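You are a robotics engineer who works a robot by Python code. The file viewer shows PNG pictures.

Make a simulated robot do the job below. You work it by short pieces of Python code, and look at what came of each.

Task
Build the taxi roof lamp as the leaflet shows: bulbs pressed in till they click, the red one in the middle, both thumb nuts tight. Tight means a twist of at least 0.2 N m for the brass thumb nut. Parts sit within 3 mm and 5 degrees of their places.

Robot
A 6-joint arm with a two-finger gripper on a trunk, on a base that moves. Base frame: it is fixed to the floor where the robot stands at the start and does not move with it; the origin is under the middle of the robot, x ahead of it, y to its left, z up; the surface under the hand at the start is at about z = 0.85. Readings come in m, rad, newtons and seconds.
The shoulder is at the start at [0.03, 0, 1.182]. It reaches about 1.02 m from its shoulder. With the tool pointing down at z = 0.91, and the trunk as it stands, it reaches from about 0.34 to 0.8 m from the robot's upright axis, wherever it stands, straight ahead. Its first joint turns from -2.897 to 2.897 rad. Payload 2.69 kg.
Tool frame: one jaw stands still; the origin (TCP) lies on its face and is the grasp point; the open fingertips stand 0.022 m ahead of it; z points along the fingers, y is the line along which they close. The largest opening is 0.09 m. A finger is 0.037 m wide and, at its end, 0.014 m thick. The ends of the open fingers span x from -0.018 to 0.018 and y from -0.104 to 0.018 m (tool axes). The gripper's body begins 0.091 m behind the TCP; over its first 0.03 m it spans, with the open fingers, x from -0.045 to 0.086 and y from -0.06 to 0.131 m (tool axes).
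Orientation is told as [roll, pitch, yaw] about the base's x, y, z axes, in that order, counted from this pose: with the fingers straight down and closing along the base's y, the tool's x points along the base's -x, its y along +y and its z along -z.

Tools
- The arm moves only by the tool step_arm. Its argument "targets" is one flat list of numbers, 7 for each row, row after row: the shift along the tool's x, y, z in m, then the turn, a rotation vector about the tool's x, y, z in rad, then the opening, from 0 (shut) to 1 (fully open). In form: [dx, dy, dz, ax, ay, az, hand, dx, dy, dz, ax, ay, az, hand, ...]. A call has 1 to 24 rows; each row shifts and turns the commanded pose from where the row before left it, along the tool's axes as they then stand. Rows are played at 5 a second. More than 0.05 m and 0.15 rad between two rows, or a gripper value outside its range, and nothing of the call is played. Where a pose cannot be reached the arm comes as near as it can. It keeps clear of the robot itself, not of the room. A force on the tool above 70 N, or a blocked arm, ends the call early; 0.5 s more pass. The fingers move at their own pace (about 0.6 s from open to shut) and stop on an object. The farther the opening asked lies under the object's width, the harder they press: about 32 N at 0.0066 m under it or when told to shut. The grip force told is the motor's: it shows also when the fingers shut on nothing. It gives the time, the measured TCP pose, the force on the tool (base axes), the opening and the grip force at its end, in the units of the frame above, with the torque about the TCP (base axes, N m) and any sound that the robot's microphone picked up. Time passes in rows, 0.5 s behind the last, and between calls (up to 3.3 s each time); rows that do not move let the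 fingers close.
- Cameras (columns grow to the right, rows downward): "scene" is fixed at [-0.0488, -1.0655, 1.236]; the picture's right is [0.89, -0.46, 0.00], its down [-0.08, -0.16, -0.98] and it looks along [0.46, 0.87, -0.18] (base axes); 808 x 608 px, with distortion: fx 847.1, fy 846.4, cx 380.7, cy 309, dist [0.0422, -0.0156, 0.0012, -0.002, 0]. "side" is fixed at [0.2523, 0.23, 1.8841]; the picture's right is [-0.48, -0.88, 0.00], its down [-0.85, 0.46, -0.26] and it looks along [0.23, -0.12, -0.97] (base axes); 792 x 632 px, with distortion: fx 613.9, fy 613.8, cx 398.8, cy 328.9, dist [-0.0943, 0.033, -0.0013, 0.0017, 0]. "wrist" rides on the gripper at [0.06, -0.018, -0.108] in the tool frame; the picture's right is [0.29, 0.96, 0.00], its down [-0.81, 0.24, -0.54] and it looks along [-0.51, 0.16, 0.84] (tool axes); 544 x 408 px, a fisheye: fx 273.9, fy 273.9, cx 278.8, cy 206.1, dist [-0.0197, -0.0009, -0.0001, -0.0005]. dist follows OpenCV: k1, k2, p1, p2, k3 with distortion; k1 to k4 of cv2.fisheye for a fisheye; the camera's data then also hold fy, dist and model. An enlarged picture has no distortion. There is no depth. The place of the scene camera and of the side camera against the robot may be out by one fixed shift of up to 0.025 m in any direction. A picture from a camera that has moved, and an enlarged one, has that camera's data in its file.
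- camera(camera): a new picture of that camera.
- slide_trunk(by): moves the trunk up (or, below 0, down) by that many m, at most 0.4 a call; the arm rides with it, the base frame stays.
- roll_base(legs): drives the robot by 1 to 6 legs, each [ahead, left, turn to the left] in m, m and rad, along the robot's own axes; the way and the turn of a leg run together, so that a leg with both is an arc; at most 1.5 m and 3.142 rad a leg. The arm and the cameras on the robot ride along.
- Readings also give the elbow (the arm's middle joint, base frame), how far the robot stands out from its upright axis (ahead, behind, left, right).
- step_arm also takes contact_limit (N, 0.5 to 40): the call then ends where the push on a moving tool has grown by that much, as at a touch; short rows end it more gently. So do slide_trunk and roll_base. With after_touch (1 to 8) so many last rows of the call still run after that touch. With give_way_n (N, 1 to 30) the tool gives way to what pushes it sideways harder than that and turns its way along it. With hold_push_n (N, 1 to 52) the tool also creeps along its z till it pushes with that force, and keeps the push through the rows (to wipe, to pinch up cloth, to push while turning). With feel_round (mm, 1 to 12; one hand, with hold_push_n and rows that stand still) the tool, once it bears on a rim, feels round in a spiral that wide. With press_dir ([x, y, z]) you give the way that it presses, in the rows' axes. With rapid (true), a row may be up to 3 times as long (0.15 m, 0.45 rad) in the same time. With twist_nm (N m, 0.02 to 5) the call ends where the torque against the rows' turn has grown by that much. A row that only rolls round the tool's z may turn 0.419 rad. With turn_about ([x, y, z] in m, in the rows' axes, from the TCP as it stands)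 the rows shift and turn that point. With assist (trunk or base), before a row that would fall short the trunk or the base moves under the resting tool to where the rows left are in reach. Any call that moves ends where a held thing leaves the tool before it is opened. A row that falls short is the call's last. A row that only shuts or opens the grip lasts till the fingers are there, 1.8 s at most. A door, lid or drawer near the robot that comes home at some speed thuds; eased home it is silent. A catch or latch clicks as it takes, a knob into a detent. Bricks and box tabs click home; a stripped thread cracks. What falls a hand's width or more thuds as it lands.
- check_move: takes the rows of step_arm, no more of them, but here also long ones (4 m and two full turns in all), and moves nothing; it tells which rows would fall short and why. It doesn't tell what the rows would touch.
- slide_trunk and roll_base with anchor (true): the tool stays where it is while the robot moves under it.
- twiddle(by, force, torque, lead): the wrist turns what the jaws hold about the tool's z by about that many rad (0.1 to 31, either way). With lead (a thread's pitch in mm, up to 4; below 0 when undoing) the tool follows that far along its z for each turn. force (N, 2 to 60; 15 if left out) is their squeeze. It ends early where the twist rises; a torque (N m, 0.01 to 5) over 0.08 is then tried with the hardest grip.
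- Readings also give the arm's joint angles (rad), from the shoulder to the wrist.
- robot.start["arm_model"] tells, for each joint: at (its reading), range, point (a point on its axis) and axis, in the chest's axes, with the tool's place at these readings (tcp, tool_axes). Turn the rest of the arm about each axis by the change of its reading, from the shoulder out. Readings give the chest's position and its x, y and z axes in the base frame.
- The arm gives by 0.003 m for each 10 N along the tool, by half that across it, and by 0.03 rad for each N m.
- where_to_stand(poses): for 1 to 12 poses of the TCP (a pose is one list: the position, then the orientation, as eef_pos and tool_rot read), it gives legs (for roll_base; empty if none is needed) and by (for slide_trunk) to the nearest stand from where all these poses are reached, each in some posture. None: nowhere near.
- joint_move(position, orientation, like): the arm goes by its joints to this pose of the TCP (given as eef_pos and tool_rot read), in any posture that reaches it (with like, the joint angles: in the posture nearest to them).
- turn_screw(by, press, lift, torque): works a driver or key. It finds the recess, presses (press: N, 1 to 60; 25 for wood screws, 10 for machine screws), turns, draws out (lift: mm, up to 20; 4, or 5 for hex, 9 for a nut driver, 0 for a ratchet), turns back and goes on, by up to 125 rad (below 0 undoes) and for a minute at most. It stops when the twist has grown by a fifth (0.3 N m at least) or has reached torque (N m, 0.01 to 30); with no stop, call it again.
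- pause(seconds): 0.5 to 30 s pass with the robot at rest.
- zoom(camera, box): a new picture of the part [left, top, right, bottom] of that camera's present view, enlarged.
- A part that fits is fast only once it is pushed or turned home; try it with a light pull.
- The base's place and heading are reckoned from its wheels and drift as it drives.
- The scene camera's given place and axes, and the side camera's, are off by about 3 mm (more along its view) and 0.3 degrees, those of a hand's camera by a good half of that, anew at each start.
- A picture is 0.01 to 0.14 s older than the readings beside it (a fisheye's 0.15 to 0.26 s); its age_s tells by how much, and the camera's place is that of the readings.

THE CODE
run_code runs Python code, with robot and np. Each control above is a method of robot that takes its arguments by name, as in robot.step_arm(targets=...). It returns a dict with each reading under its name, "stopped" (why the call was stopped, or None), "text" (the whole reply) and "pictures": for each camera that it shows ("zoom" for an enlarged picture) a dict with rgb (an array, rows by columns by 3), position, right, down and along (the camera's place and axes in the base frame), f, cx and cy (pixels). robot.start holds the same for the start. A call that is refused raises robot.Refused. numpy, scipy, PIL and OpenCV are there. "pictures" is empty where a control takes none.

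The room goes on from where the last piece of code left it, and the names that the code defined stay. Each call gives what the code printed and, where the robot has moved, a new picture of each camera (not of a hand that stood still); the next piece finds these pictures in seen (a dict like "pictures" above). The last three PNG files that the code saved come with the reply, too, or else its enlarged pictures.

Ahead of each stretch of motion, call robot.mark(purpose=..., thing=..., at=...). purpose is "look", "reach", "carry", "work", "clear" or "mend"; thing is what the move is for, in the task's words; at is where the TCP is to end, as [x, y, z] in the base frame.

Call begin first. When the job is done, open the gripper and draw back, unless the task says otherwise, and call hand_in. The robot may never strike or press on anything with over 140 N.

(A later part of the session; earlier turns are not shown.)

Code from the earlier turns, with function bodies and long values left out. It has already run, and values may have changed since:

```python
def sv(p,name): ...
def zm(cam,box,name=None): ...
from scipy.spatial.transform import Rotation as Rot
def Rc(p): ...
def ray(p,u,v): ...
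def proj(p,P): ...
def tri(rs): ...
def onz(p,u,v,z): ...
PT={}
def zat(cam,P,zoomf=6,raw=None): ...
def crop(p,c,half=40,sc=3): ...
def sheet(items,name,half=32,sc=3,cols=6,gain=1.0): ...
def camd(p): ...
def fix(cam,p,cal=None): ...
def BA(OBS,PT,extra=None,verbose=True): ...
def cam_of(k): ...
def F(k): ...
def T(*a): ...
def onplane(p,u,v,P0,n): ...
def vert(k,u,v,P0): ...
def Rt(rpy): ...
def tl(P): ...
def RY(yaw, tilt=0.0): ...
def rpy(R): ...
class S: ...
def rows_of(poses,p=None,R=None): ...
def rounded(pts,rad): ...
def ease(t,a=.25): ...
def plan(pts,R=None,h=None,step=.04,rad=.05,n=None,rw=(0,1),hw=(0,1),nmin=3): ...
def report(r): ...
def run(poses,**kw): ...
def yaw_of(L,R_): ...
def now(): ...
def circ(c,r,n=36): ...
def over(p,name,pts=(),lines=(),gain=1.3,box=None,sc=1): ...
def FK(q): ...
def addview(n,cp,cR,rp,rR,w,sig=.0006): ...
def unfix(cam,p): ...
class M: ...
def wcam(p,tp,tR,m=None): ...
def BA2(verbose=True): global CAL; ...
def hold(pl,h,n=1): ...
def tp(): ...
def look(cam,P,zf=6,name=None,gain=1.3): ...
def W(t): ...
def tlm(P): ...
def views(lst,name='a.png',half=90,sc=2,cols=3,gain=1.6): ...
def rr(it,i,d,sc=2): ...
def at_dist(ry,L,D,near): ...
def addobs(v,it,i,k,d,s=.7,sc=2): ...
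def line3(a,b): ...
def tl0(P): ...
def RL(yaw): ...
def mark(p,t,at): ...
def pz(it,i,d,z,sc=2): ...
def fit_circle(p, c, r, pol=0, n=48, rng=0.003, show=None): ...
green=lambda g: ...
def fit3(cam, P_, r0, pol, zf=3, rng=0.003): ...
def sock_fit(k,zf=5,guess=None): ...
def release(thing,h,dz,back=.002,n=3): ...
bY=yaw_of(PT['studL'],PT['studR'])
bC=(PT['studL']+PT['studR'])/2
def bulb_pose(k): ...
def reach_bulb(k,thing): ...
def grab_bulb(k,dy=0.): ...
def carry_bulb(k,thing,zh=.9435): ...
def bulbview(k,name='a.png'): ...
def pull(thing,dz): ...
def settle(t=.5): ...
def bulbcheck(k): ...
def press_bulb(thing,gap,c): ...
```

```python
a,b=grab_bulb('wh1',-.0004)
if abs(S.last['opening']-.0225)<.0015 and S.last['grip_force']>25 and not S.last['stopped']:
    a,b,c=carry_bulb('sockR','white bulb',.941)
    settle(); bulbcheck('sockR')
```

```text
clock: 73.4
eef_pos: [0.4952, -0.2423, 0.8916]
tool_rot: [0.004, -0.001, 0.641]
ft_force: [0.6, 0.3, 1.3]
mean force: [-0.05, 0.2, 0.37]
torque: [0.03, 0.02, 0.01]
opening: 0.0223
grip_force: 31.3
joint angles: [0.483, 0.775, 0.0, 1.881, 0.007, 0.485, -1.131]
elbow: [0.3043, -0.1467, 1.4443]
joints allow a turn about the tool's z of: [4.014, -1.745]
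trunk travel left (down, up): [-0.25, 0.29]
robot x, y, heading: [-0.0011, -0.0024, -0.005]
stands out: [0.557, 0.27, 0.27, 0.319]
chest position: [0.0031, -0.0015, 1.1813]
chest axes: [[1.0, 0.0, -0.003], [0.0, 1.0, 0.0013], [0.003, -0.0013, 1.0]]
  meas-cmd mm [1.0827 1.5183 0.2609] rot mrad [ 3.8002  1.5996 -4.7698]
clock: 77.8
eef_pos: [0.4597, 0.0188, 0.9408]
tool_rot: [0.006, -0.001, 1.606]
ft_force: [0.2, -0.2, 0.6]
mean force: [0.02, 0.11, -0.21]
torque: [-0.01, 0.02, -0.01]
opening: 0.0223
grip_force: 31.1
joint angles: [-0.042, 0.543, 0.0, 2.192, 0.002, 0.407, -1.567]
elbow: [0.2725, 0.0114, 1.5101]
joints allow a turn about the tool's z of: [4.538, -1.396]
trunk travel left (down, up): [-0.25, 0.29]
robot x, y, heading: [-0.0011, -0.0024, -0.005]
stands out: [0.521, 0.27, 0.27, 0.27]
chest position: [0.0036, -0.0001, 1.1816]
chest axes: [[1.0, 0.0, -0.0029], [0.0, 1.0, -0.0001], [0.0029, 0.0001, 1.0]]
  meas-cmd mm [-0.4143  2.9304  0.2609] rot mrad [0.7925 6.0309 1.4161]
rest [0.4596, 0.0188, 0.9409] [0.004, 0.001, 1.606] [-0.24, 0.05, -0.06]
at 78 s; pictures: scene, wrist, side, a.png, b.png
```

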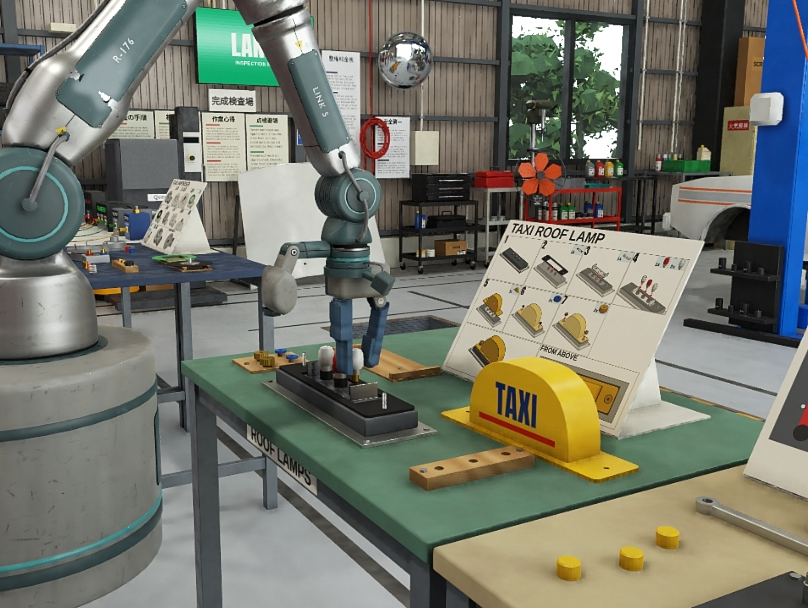

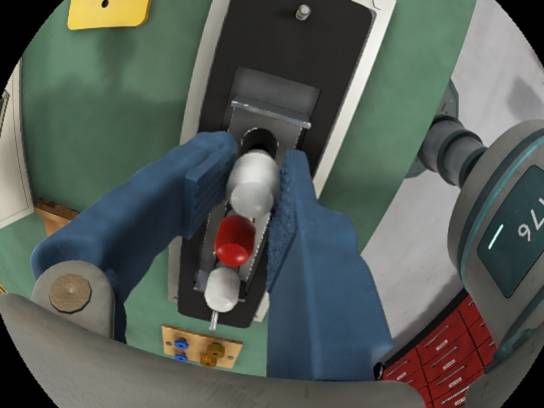

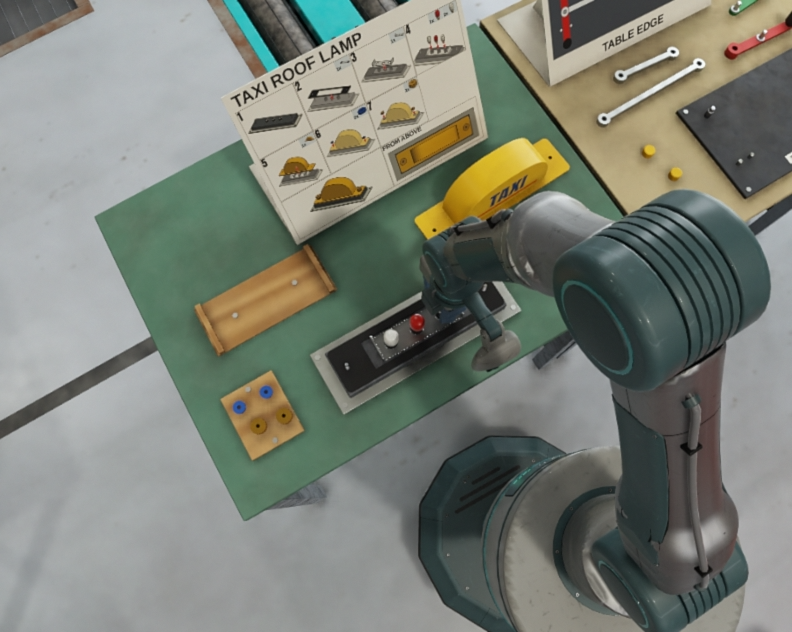

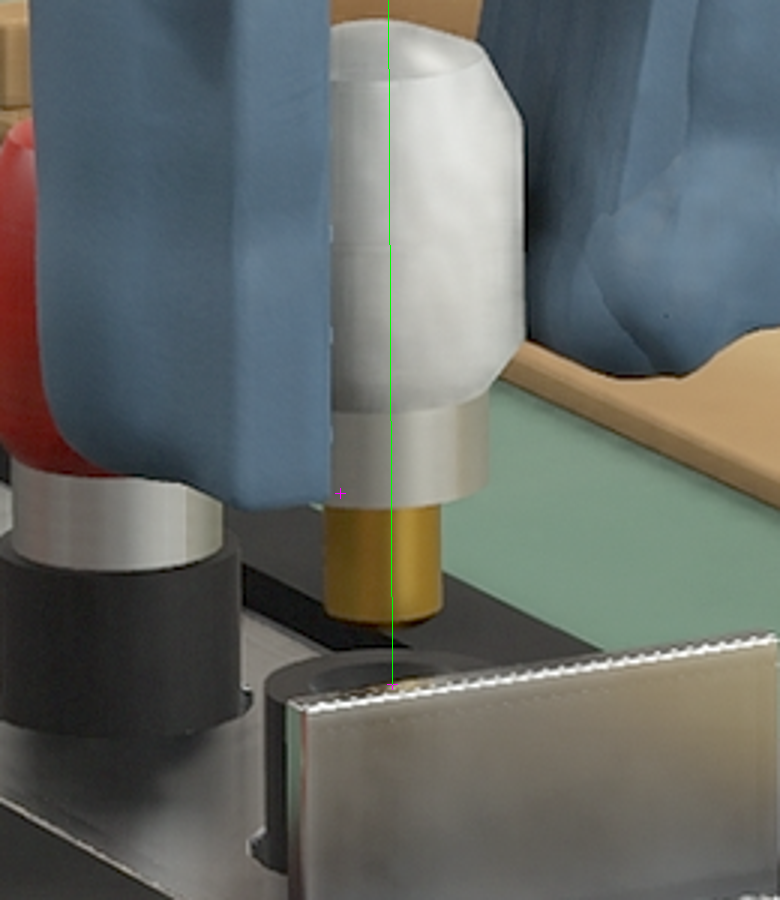

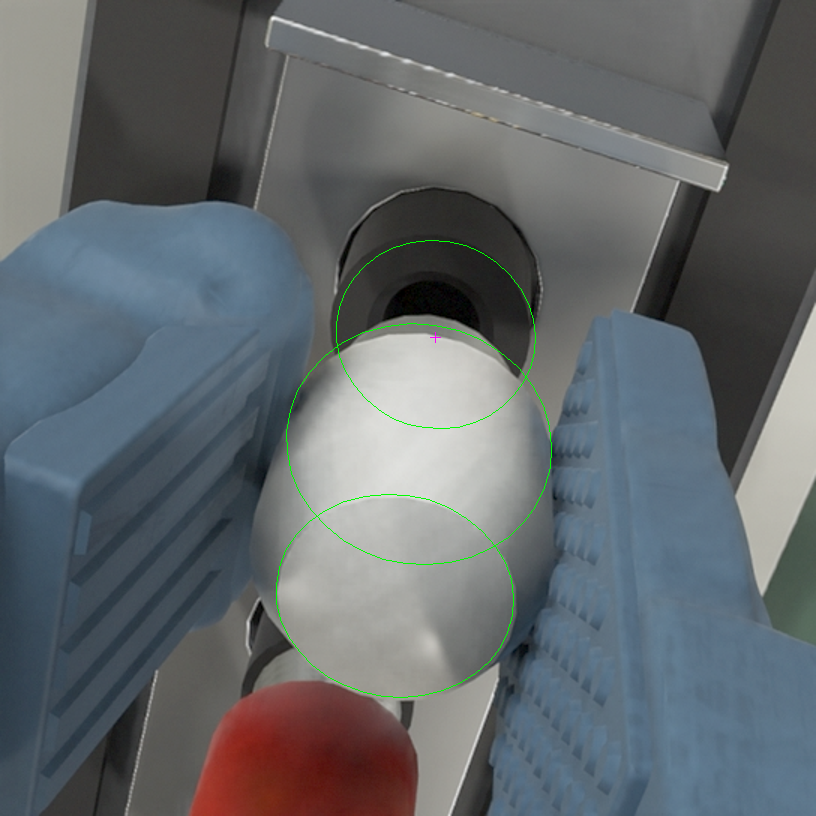

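```python
ok=press_bulb('white bulb',.0177,[.0006,-.0004,0])
if ok: release('white bulb',.038/.09,.040,back=.003)
now(); bulbview('sockR')
dC=(PT['domeL']+PT['domeR'])/2; dY=yaw_of(PT['domeL'],PT['domeR']); Rd0=RY(dY)
def dl(P): return Rd0.T@(P-dC)
print('foot',[dl(onz(F('c4'),u,v,.8547)) for u,v in [(225,250),(543,381),(645,356)]],[dl(onz(F('s4'),u,v,.8547)) for u,v in [(219,442),(148,352)]])
print('flange',[dl(onz(F('s4'),u,v,.8547)) for u,v in [(48,386),(42,407),(124,517),(145,519),(643,200),(644,181),(560,84),(542,80)]])
print('front edge',[dl(onplane(F('c4'),u,v,dC+Rd0[:,1]*.027,Rd0[:,1])) for u,v in [(232,155),(255,92),(290,62),(340,56),(400,75),(460,118),(510,185),(535,260)]])
print('front edge side',[dl(onplane(F('s4'),u,v,dC+Rd0[:,1]*.027,Rd0[:,1])) for u,v in [(420,220)]],[dl(onplane(F('s4'),u,v,dC-Rd0[:,1]*.027,Rd0[:,1])) for u,v in [(350,120)]])
it=views([('domeL','side',PT['domeL'],6),('domeR','side',PT['domeR'],6),('domeR','scene',PT['domeR'],6)],name='b.png')
```

```text
clock: 80.2
eef_pos: [0.46, 0.016, 0.9236]
tool_rot: [0.004, -0.001, 1.608]
ft_force: [-2.6, 3.5, 11.9]
torque: [0.02, 0.01, 0.06]
opening: 0.0223
grip_force: 31.8
joint angles: [-0.038, 0.588, 0.0, 2.185, 0.003, 0.368, -1.573]
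elbow: [0.2879, 0.011, 1.4995]
joints allow a turn about the tool's z of: [4.538, -1.396]
trunk travel left (down, up): [-0.25, 0.29]
robot x, y, heading: [-0.0011, -0.0024, -0.005]
stands out: [0.521, 0.27, 0.27, 0.27]
chest position: [0.0015, 0.001, 1.1808]
chest axes: [[1.0, 0.0, -0.0017], [0.0, 1.0, -0.0004], [0.0017, 0.0004, 1.0]]
heard: snap
  meas-cmd mm [-0.7143  0.5304  5.4609] rot mrad [0.8574 4.033  3.4151]
clock: 81.1
eef_pos: [0.46, 0.016, 0.9237]
tool_rot: [0.006, 0.001, 1.608]
ft_force: [-0.8, 3.1, -7.5]
mean force: [-1.5, 2.75, -6.49]
torque: [0.02, -0.01, 0.04]
opening: 0.0223
grip_force: 30.8
joint angles: [-0.04, 0.585, 0.0, 2.19, 0.003, 0.37, -1.571]
elbow: [0.2855, 0.0097, 1.4979]
joints allow a turn about the tool's z of: [4.538, -1.396]
trunk travel left (down, up): [-0.25, 0.29]
robot x, y, heading: [-0.0011, -0.0024, -0.005]
stands out: [0.521, 0.27, 0.27, 0.27]
chest position: [0.0049, 0.001, 1.1811]
chest axes: [[1.0, 0.0, -0.0032], [0.0, 1.0, -0.0004], [0.0032, 0.0004, 1.0]]
  meas-cmd mm [-0.5143  0.5304 -1.7391] rot mrad [-1.2123  5.9607  3.4101]
clock: 83.2
eef_pos: [0.4573, 0.018, 0.9653]
tool_rot: [0.004, 0.001, 1.608]
ft_force: [0.7, 0.5, 0.0]
torque: [0.01, 0.02, -0.01]
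opening: 0.0385
grip_force: 0.0
joint angles: [-0.038, 0.483, 0.0, 2.196, 0.002, 0.463, -1.569]
elbow: [0.2554, 0.0093, 1.5259]
joints allow a turn about the tool's z of: [4.538, -1.396]
trunk travel left (down, up): [-0.25, 0.29]
robot x, y, heading: [-0.0011, -0.0024, -0.005]
stands out: [0.519, 0.27, 0.27, 0.27]
chest position: [0.0029, -0.0001, 1.1827]
chest axes: [[1.0, 0.0, -0.0027], [0.0, 1.0, -0.0001], [0.0027, 0.0001, 1.0]]
  meas-cmd mm [-0.216   2.6317 -0.1391] rot mrad [-1.1413  3.962   3.4111]
foot [array([-0.0964,  0.0289,  0.    ]), array([0.0959, 0.0263, 0.    ]), array([ 0.0984, -0.0276,  0.    ])] [array([-0.096 ,  0.0283,  0.    ]), array([-0.097 , -0.0285,  0.    ])]
flange [array([-0.1465, -0.0408,  0.    ]), array([-0.155 , -0.0335,  0.    ]), array([-0.1549,  0.0342,  0.    ]), array([-0.1474,  0.0406,  0.    ]), array([0.1485, 0.0408, 0.    ]), array([0.1553, 0.033 , 0.    ]), array([ 0.1542, -0.0323,  0.    ]), array([ 0.1482, -0.0391,  0.    ])]
front edge [array([-0.0952,  0.027 , -0.0438]), array([-0.0804,  0.027 , -0.076 ]), array([-0.0577,  0.027 , -0.0944]), array([-0.026 ,  0.027 , -0.1039]), array([ 0.0107,  0.027 , -0.1038]), array([ 0.046,  0.027, -0.094]), array([ 0.0748,  0.027 , -0.0738]), array([ 0.0897,  0.027 , -0.0475])]
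front edge side [array([-0.0007,  0.027 , -0.1107])] [array([ 0.0004, -0.027 , -0.1162])]
0 domeL side mm per sheet px 0.154
1 domeR side mm per sheet px 0.163
2 domeR scene mm per sheet px 0.103
at 83 s; pictures: scene, wrist, side, a.png, b.png
```

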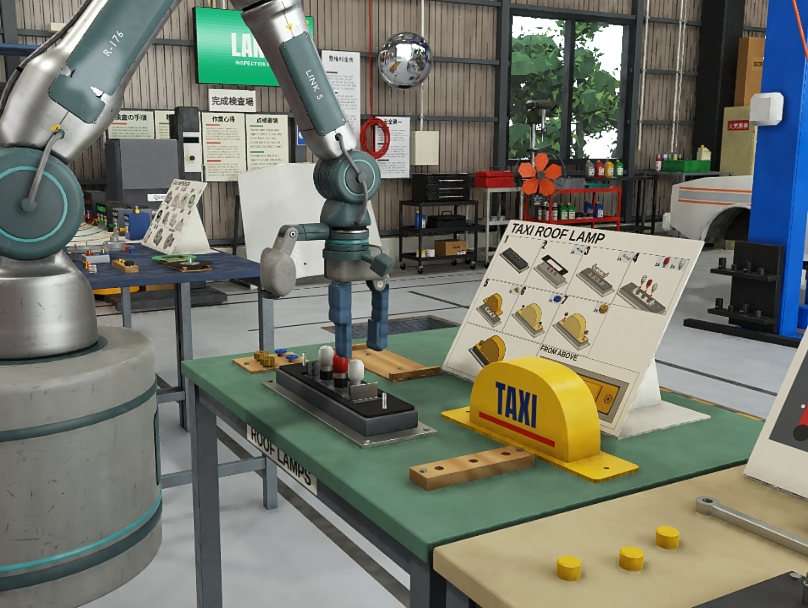

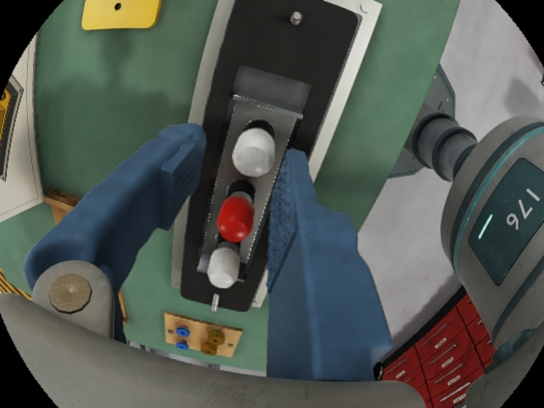

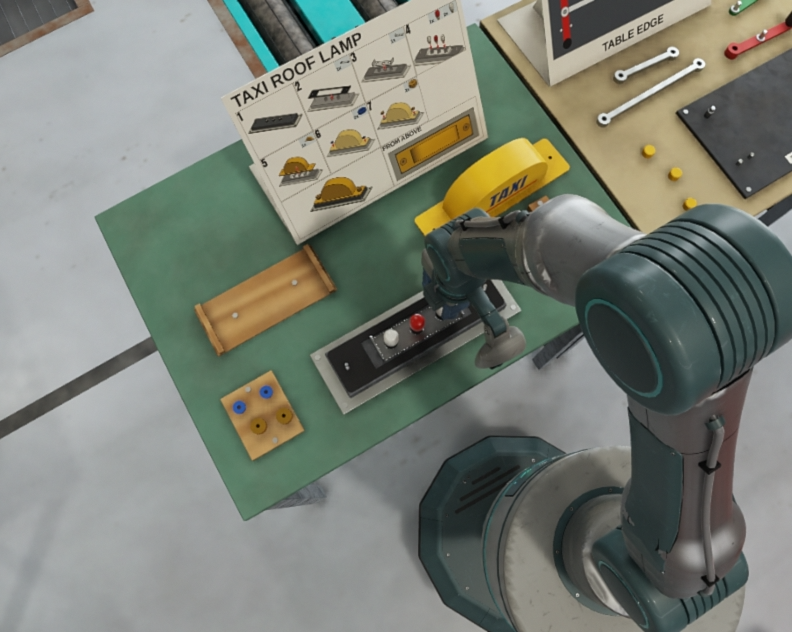

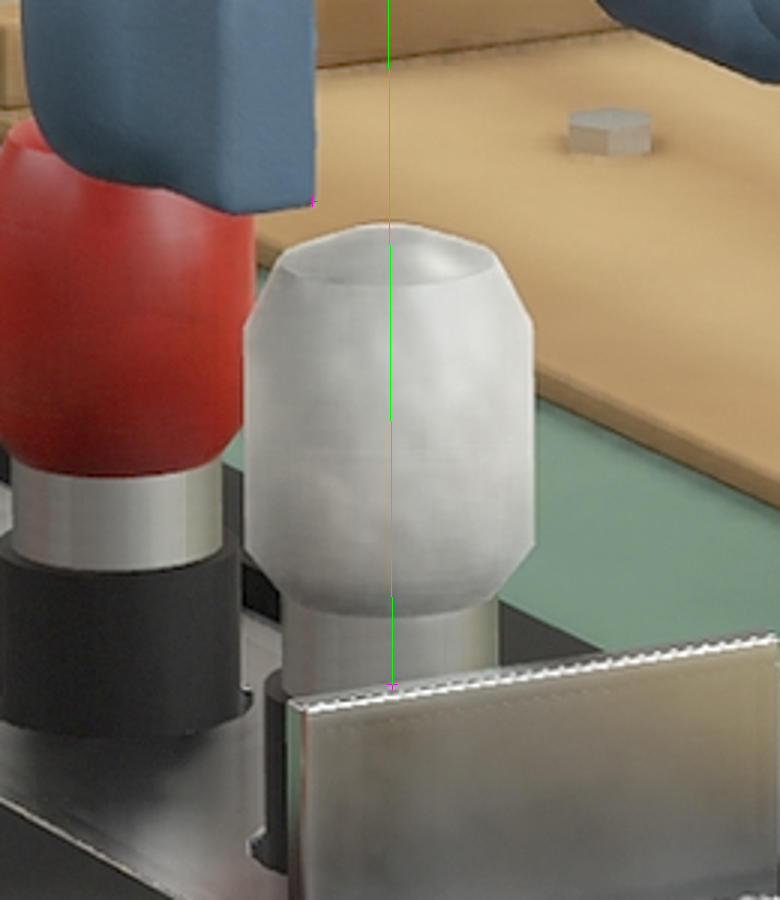

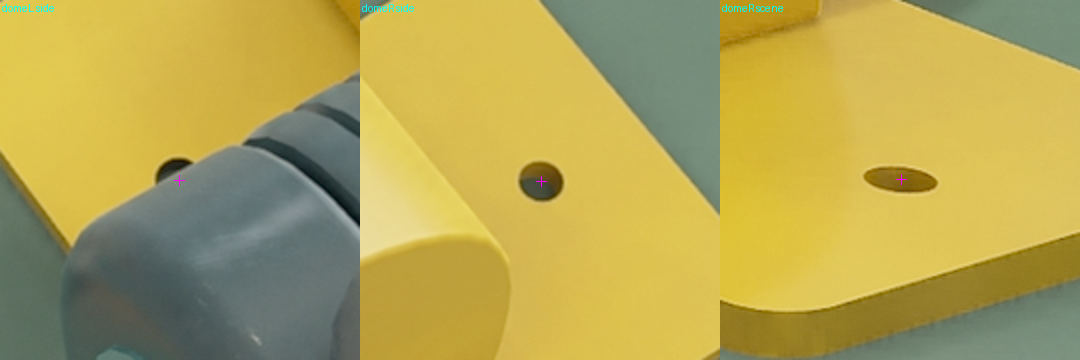

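```python
pd=np.r_[dC[:2],.925]+Rd0[:,1]*.0283-M.d
hv=pd+Rd0[:,1]*.004+[0,0,.066]
mark('reach','dome',pd)
pl=plan([np.r_[S.p[:2]+(hv-S.p)[:2]*.12,1.005],np.r_[hv[:2],1.022],hv],Rd0,.088/.09,rad=[.03,.03],hw=(.2,.7))
r=run(pl); settle()
it=views([('piv','scene',W(PT['t_piv']),6),('pad','scene',W(PT['t_pad']),6),('domeR','scene',PT['domeR'],6),('domeL','side',PT['domeL'],6),('domeL','scene',PT['domeL'],6),('studR','wrist',PT['studR'],6)])
```

```text
clock: 86.3
eef_pos: [0.6048, -0.1929, 0.9915]
tool_rot: [-0.004, -0.001, 1.662]
ft_force: [-0.1, -0.3, -0.5]
torque: [0.02, 0.01, -0.03]
opening: 0.0878
grip_force: 0.0
joint angles: [0.325, 0.73, 0.0, 1.59, 0.005, 0.819, -1.99]
elbow: [0.3155, -0.0946, 1.4593]
joints allow a turn about the tool's z of: [4.887, -0.873]
trunk travel left (down, up): [-0.25, 0.29]
robot x, y, heading: [-0.0011, -0.0024, -0.005]
stands out: [0.711, 0.27, 0.27, 0.278]
chest position: [0.0035, -0.0011, 1.1808]
chest axes: [[1.0, 0.0, -0.0034], [0.0, 1.0, 0.001], [0.0034, -0.001, 1.0]]
  meas-cmd mm [0.4926 1.3843 0.9609] rot mrad [ 1.3681 -3.8895 -4.1052]
rest [0.6049, -0.193, 0.9915] [-0.004, -0.003, 1.662] [-0.1, 0.05, -0.16]
0 piv scene mm per sheet px 0.11
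1 pad scene mm per sheet px 0.109
2 domeR scene mm per sheet px 0.103
3 domeL side mm per sheet px 0.154
4 domeL scene mm per sheet px 0.125
5 studR wrist mm per sheet px 0.105
at 87 s; pictures: scene, wrist, side, a.png
```

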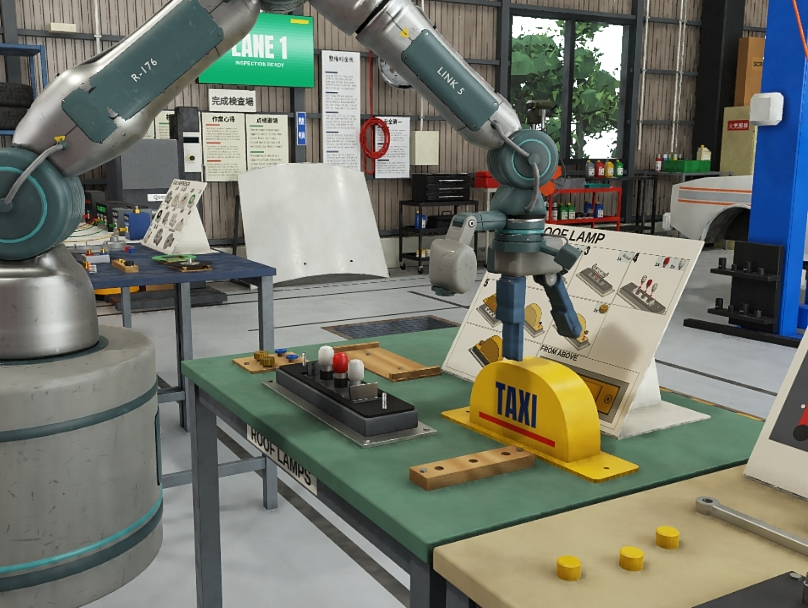

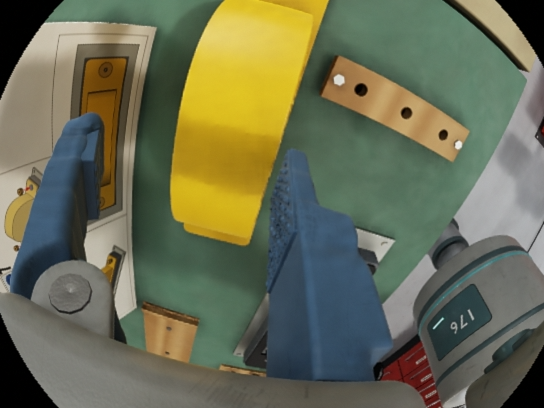

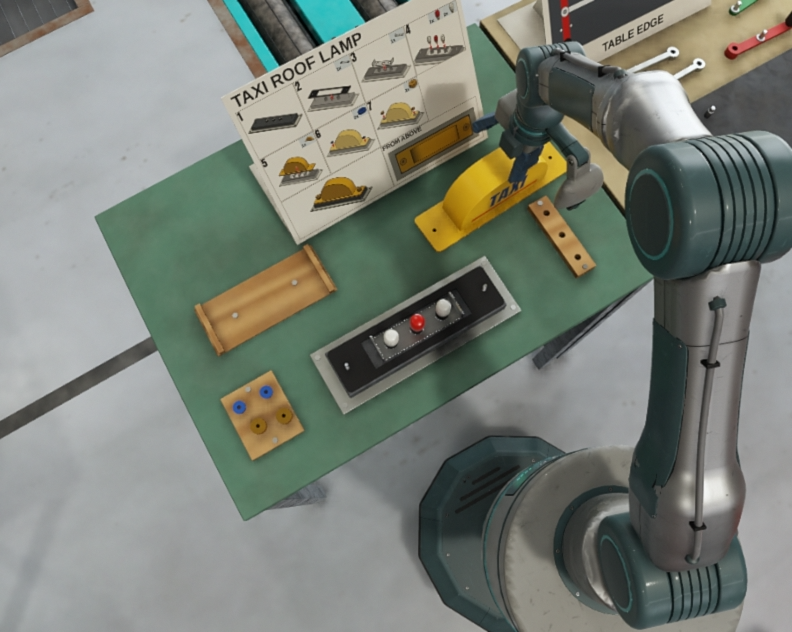

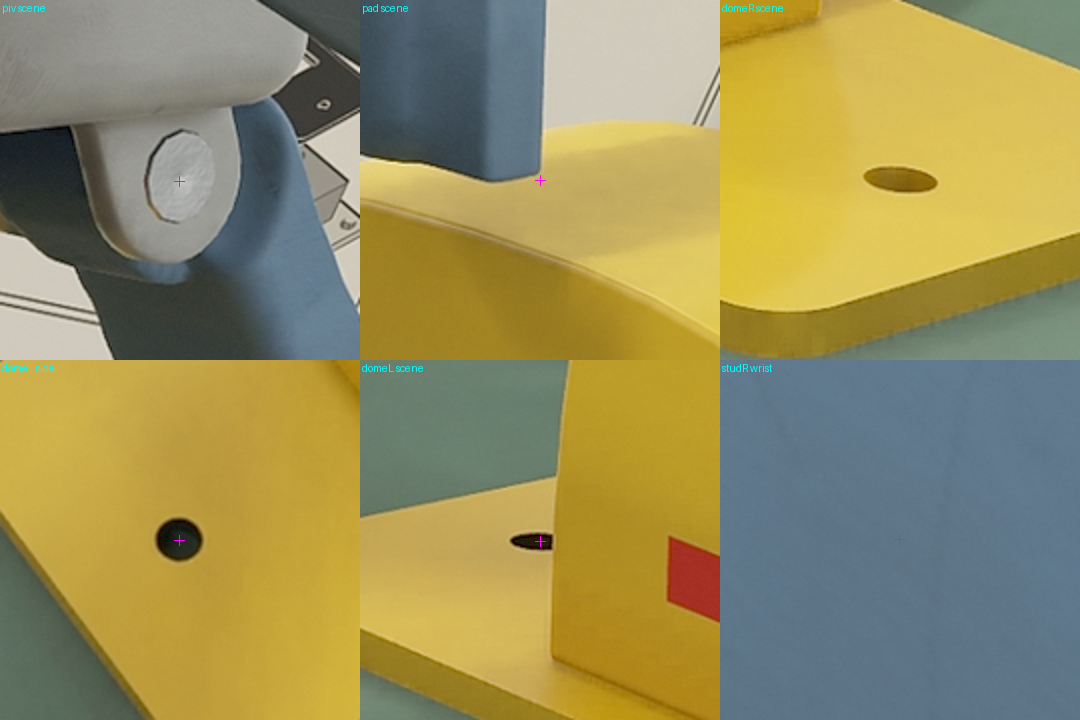

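```python
top=np.r_[dC[:2],.961]
b=look('wrist',top,2.2)
ls=[[dC+Rd0@[x,y,-z] for x,z in [(-.08,.076),(-.058,.094),(-.026,.1045),(0,.1063),(.026,.1045),(.058,.094),(.08,.076)]] for y in (.0283,-.0283)]
over(b,'a.png',[top],ls,gain=1,sc=2)
```

```text
at 87 s; pictures: a.png
```

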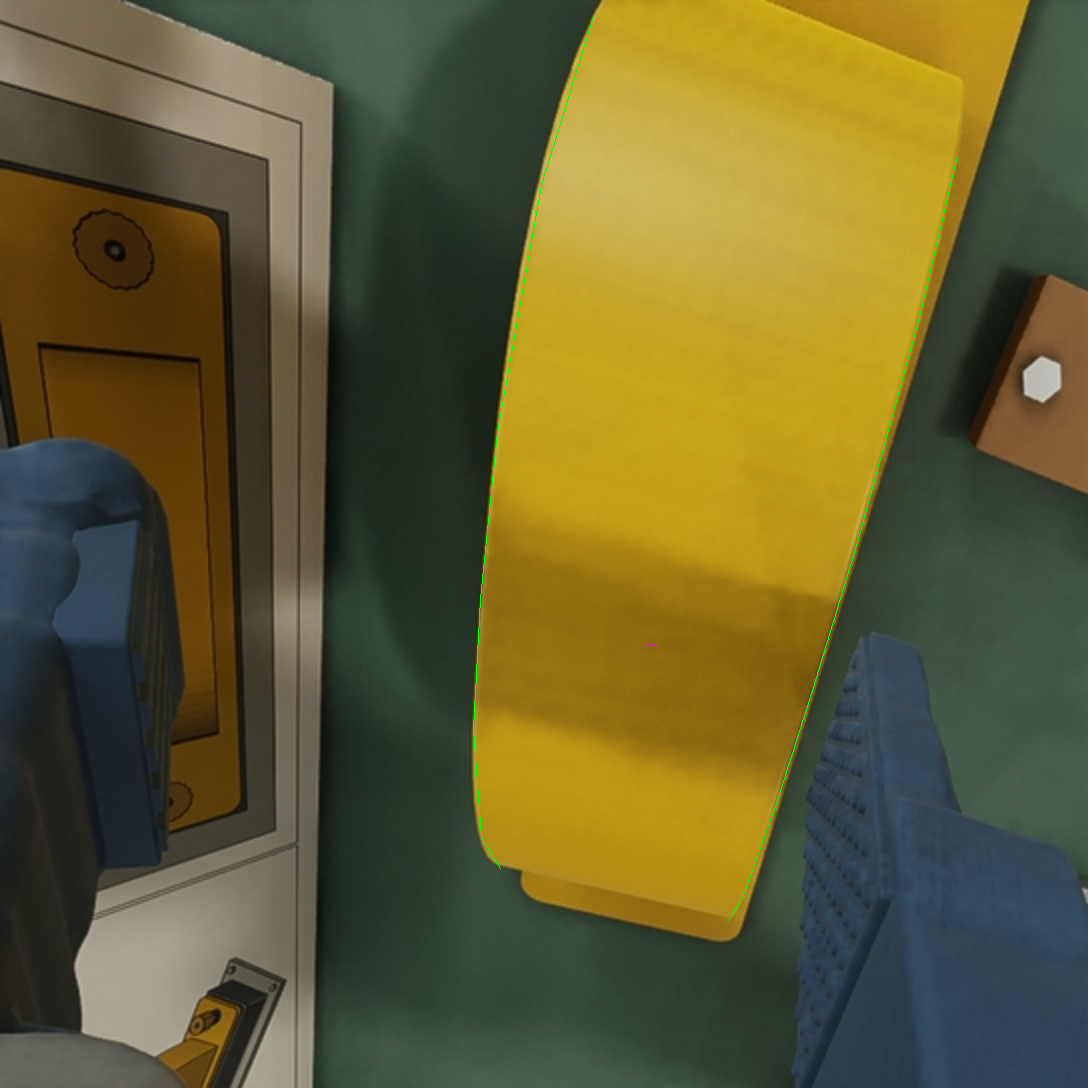

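```python
pd2=pd+Rd0[:,1]*.0002
pl=plan([pd2+Rd0[:,1]*.003+[0,0,.01],pd2],Rd0,n=6,rad=.005)
r=run(hold(pl,.052/.09,3)); settle()
it=views([('piv','scene',W(PT['t_piv']),6),('pad','scene',W(PT['t_pad']),6),('domeR','scene',PT['domeR'],6),('domeL','side',PT['domeL'],6),('domeL','scene',PT['domeL'],6),('domeR','side',PT['domeR'],6)])
b=look('wrist',top,2,'b.png')
```

```text
clock: 89.4
eef_pos: [0.6078, -0.1931, 0.9255]
tool_rot: [0.0, -0.005, 1.662]
ft_force: [0.0, 0.2, 0.3]
mean force: [-0.27, 0.05, 1.65]
torque: [0.0, 0.06, 0.01]
opening: 0.0657
grip_force: 31.0
joint angles: [0.323, 0.843, 0.0, 1.58, 0.005, 0.716, -1.988]
elbow: [0.3413, -0.1026, 1.4206]
joints allow a turn about the tool's z of: [4.887, -0.873]
trunk travel left (down, up): [-0.25, 0.29]
robot x, y, heading: [-0.0011, -0.0024, -0.005]
stands out: [0.693, 0.27, 0.27, 0.279]
chest position: [0.0036, -0.0013, 1.1807]
chest axes: [[1.0, 0.0, -0.0035], [0.0, 1.0, 0.0011], [0.0035, -0.0011, 1.0]]
  meas-cmd mm [-0.2902  0.8227  0.9609] rot mrad [ 4.9783  0.4656 -4.1032]
rest [0.6078, -0.193, 0.9256] [0.002, -0.005, 1.662] [-0.3, -0.08, 1.88]
0 piv scene mm per sheet px 0.111
1 pad scene mm per sheet px 0.111
2 domeR scene mm per sheet px 0.103
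3 domeL side mm per sheet px 0.154
4 domeL scene mm per sheet px 0.125
5 domeR side mm per sheet px 0.163
at 90 s; pictures: scene, wrist, side, a.png, b.png
```

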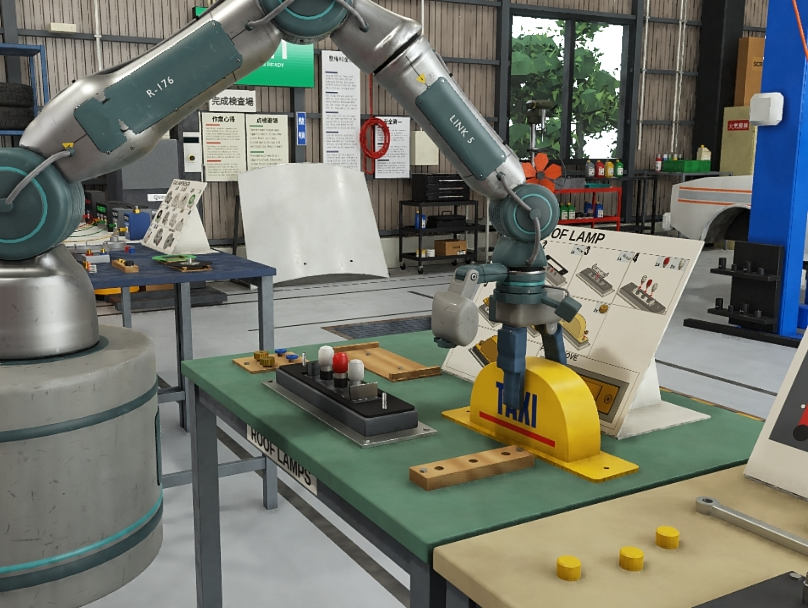

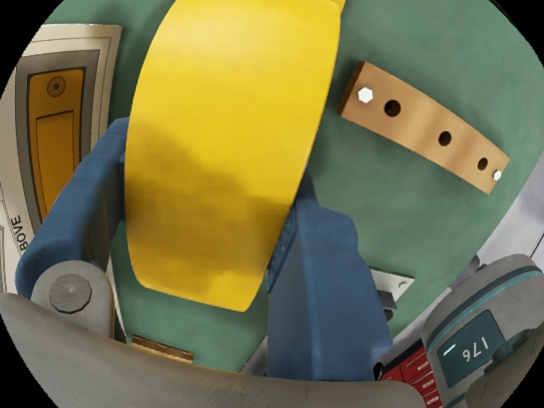

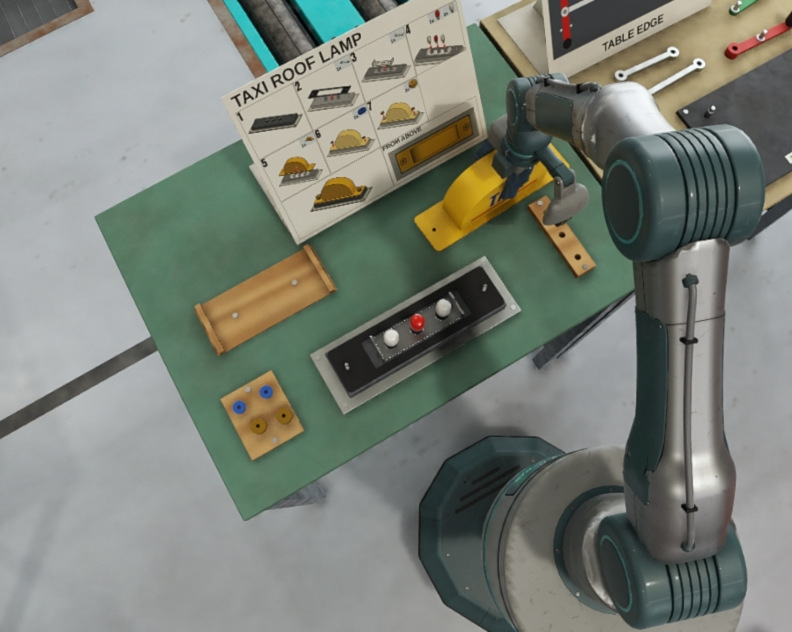

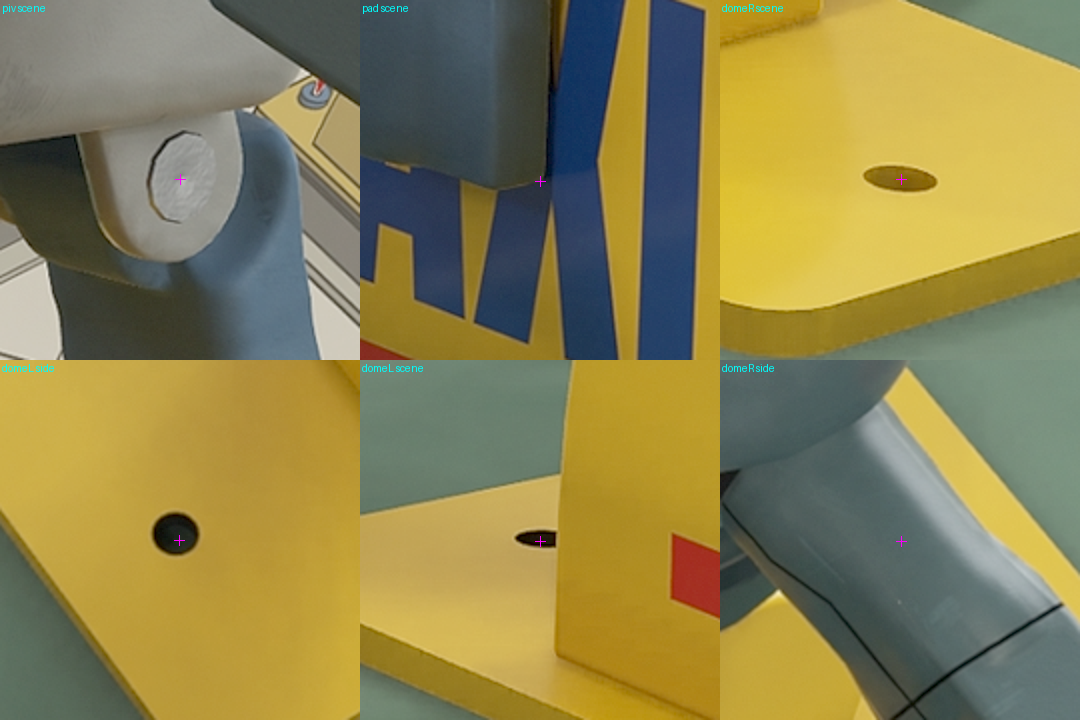

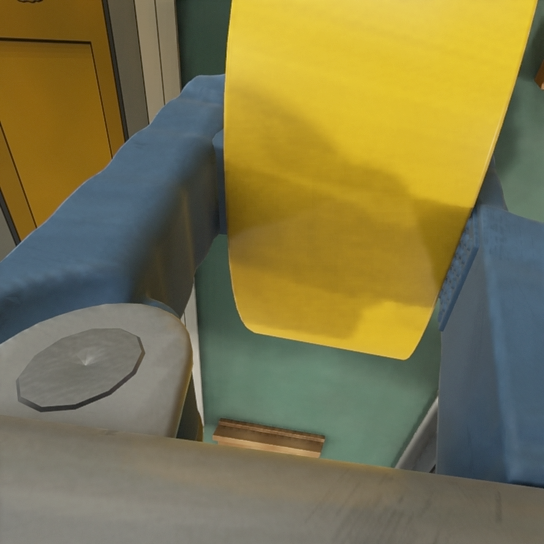

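```python
dL=pz(it,3,(-3.3,-6.5),.8547); dR=PT['domeR'].copy(); print(dL-PT['domeL'])
tL,tR=tlm(dL),tlm(dR)
Rq=Rot.from_euler('z',bY-yaw_of(dL,dR)).as_matrix(); Rp=Rq@S.R
pp=np.r_[bC[:2],.8855+.0047]-Rq@S.mR@(tL+tR)/2-M.d
hov=pp+[0,0,.0219+.006]
mark('carry','dome',pp)
pl=plan([S.p+[0,0,.115],hov+[0,0,.052],hov],Rp,rad=[.07,.022],step=.028,rw=(.2,.8))
print(len(pl)); r=run(pl); settle(1.0)
hL=PT['studL']+[0,0,.0107];hR=PT['studR']+[0,0,.0107]
it=views([('hL','scene',hL,6),('hR','scene',hR,6),('hL','side',hL,6),('hR','side',hR,6),('piv','scene',W(PT['t_piv']),6),('pad','scene',W(PT['t_pad']),6)])
a=look('scene',bC+[0,0,.03],4,'b.png')
```

```text
[ 0.0012 -0.0001  0.    ]
21
clock: 95.2
eef_pos: [0.4422, 0.0674, 0.9885]
tool_rot: [-0.001, -0.002, 1.605]
ft_force: [0.0, 0.1, -2.2]
torque: [0.03, 0.06, -0.01]
opening: 0.0653
grip_force: 31.7
joint angles: [-0.161, 0.414, 0.0, 2.229, 0.003, 0.496, -1.449]
elbow: [0.2276, 0.0313, 1.5369]
joints allow a turn about the tool's z of: [4.363, -1.571]
trunk travel left (down, up): [-0.25, 0.29]
robot x, y, heading: [-0.0011, -0.0024, -0.005]
stands out: [0.526, 0.27, 0.27, 0.27]
chest position: [0.0033, 0.0, 1.1823]
chest axes: [[1.0, 0.0, -0.0026], [0.0, 1.0, -0.0003], [0.0026, 0.0003, 1.0]]
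  meas-cmd mm [0.9153 2.1875 0.6098] rot mrad [ 2.0349 -0.927  -3.9396]
rest [0.4422, 0.0674, 0.9884] [-0.001, -0.002, 1.605] [-0.1, 0.04, -2.1]
0 hL scene mm per sheet px 0.138
1 hR scene mm per sheet px 0.116
2 hL side mm per sheet px 0.136
3 hR side mm per sheet px 0.14
4 piv scene mm per sheet px 0.125
5 pad scene mm per sheet px 0.123
at 96 s; pictures: scene, wrist, side, a.png, b.png
```

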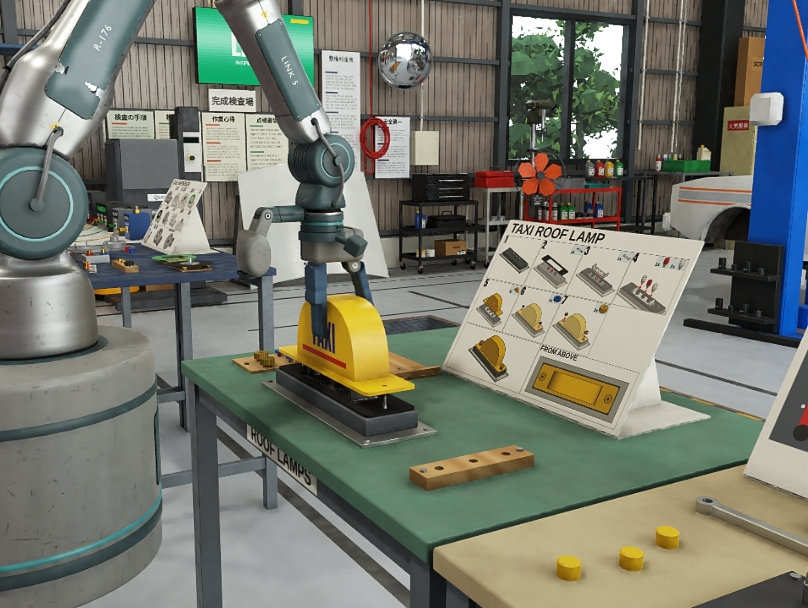

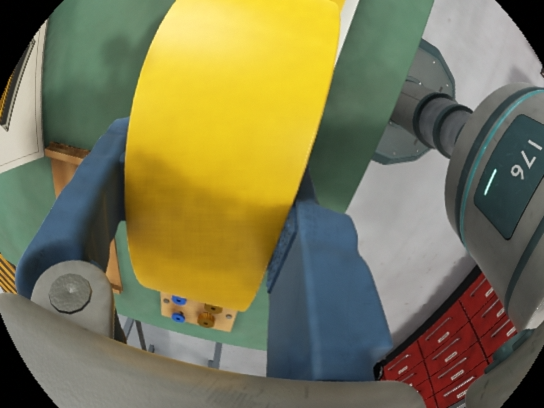

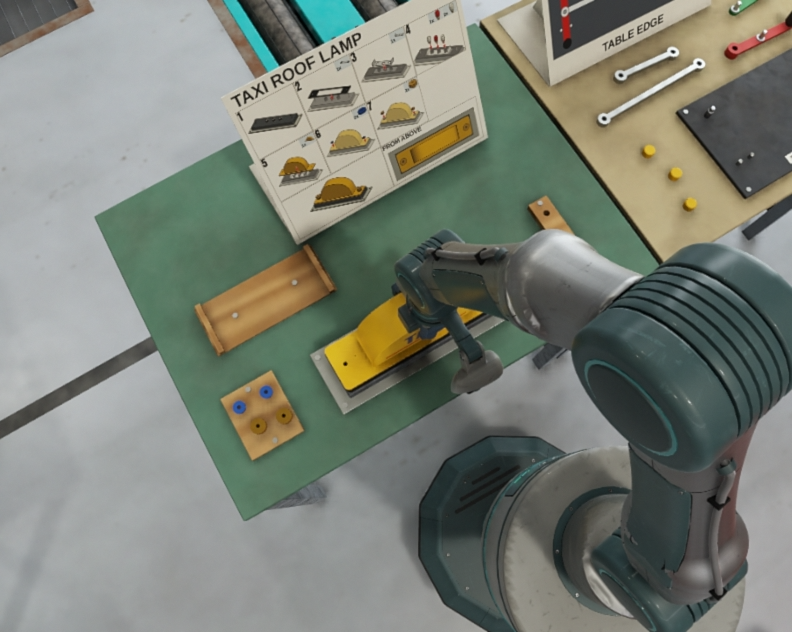

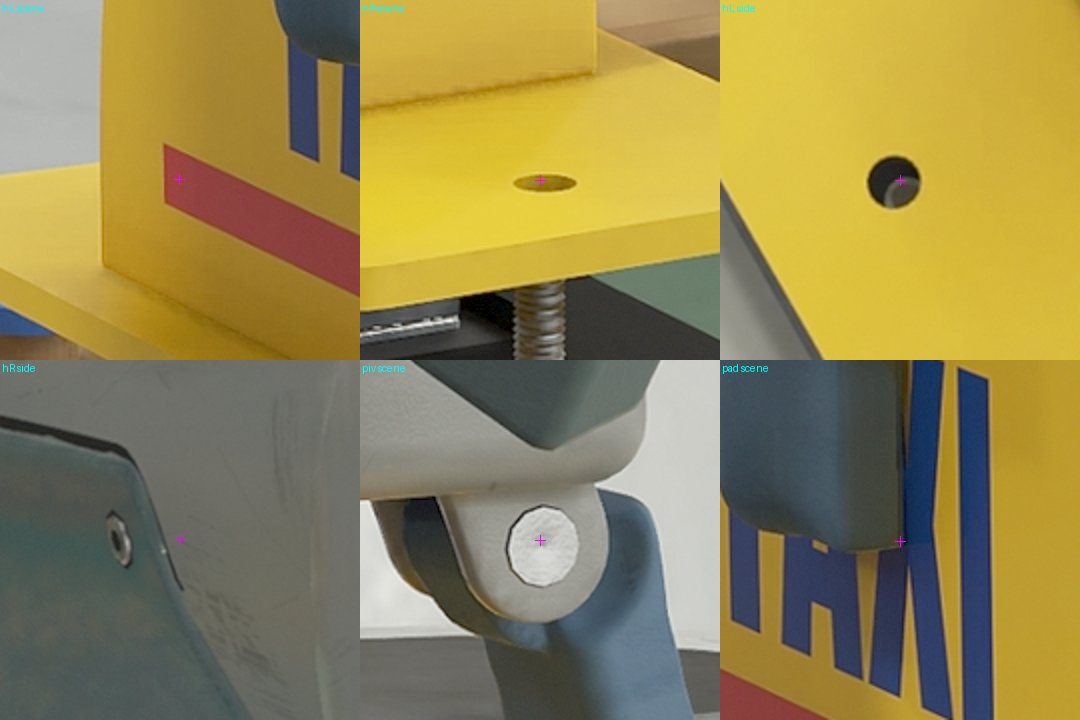

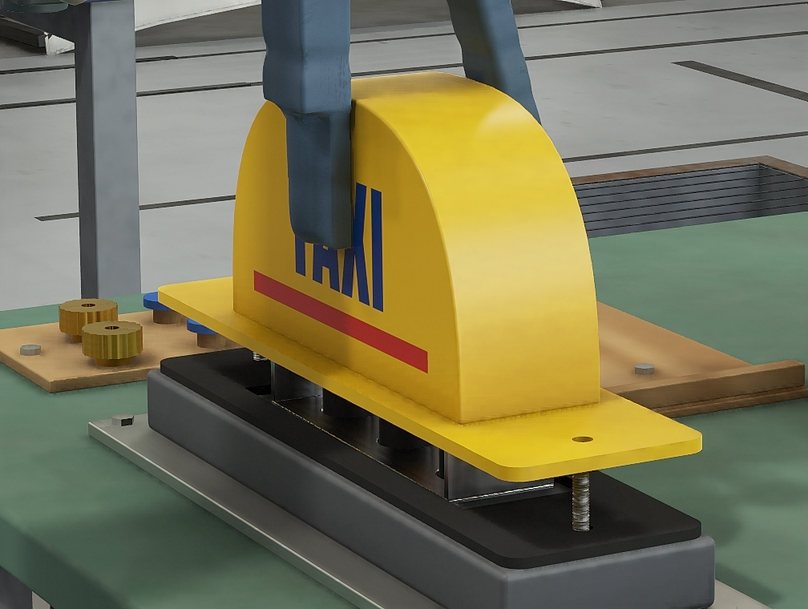

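```python
L=pz(it,2,(-6.3,1.7),hL[2]-.0006); Rr=at_dist(rr(it,1,(4.7,2.6)),L,np.linalg.norm(hL-hR),hR)
print((L-hL)*1000,(Rr-hR)*1000)
dy=bY-yaw_of(L,Rr); Rq=Rot.from_euler('z',dy).as_matrix(); mid=(L+Rr)/2
c=np.r_[bC[:2],mid[2]]+Rq@(tp()-mid)-tp(); print('corr',c*1000,dy)
p0=S.p.copy(); Rn=Rq@S.R
pl=[(p0+c+[0,0,-dz],Rn,S.h) for dz in [.0005,.002,.004,.006,.008,.011,.015,.019,.022,.025,.027,.028]]
r=run(pl,contact_limit=3)
settle()
it=views([('R','scene',PT['studR']-[0,0,.017],6),('L','side',PT['studL'],6),('piv','scene',W(PT['t_piv']),6),('pad','scene',W(PT['t_pad']),6)],cols=4)
a=look('scene',bC+[0,0,.03],4,'b.png')
```

```text
[ 0.3371  0.8475 -0.6   ] [ 1.0807  0.8737 -0.6785]
corr [-0.714  -0.7785  0.    ] -0.0027553665623956114
clock: 99.2
eef_pos: [0.4403, 0.0665, 0.9616]
tool_rot: [-0.001, -0.002, 1.605]
ft_force: [-0.2, -0.4, -1.8]
torque: [-0.03, 0.03, -0.04]
opening: 0.0653
grip_force: 32.4
joint angles: [-0.159, 0.473, 0.0, 2.238, 0.003, 0.428, -1.45]
elbow: [0.2475, 0.0317, 1.5238]
joints allow a turn about the tool's z of: [4.363, -1.571]
trunk travel left (down, up): [-0.251, 0.289]
robot x, y, heading: [-0.0011, -0.0024, -0.005]
stands out: [0.525, 0.27, 0.27, 0.27]
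chest position: [0.0035, 0.0, 1.1823]
chest axes: [[1.0, 0.0, -0.0028], [0.0, 1.0, -0.0004], [0.0028, 0.0004, 1.0]]
stopped in row 12: the force on the tool changed by as much as was asked; the commanded pose now lies on the row's line, as far along as the tool got
  meas-cmd mm [-0.2708  2.066   1.7098] rot mrad [ 2.0336 -0.9298 -1.1842]
rest [0.4403, 0.0664, 0.9617] [-0.001, -0.002, 1.605] [0.28, 0.27, -2.09]
0 R scene mm per sheet px 0.117
1 L side mm per sheet px 0.138
2 piv scene mm per sheet px 0.125
3 pad scene mm per sheet px 0.124
at 100 s; pictures: scene, wrist, side, a.png, b.png
```

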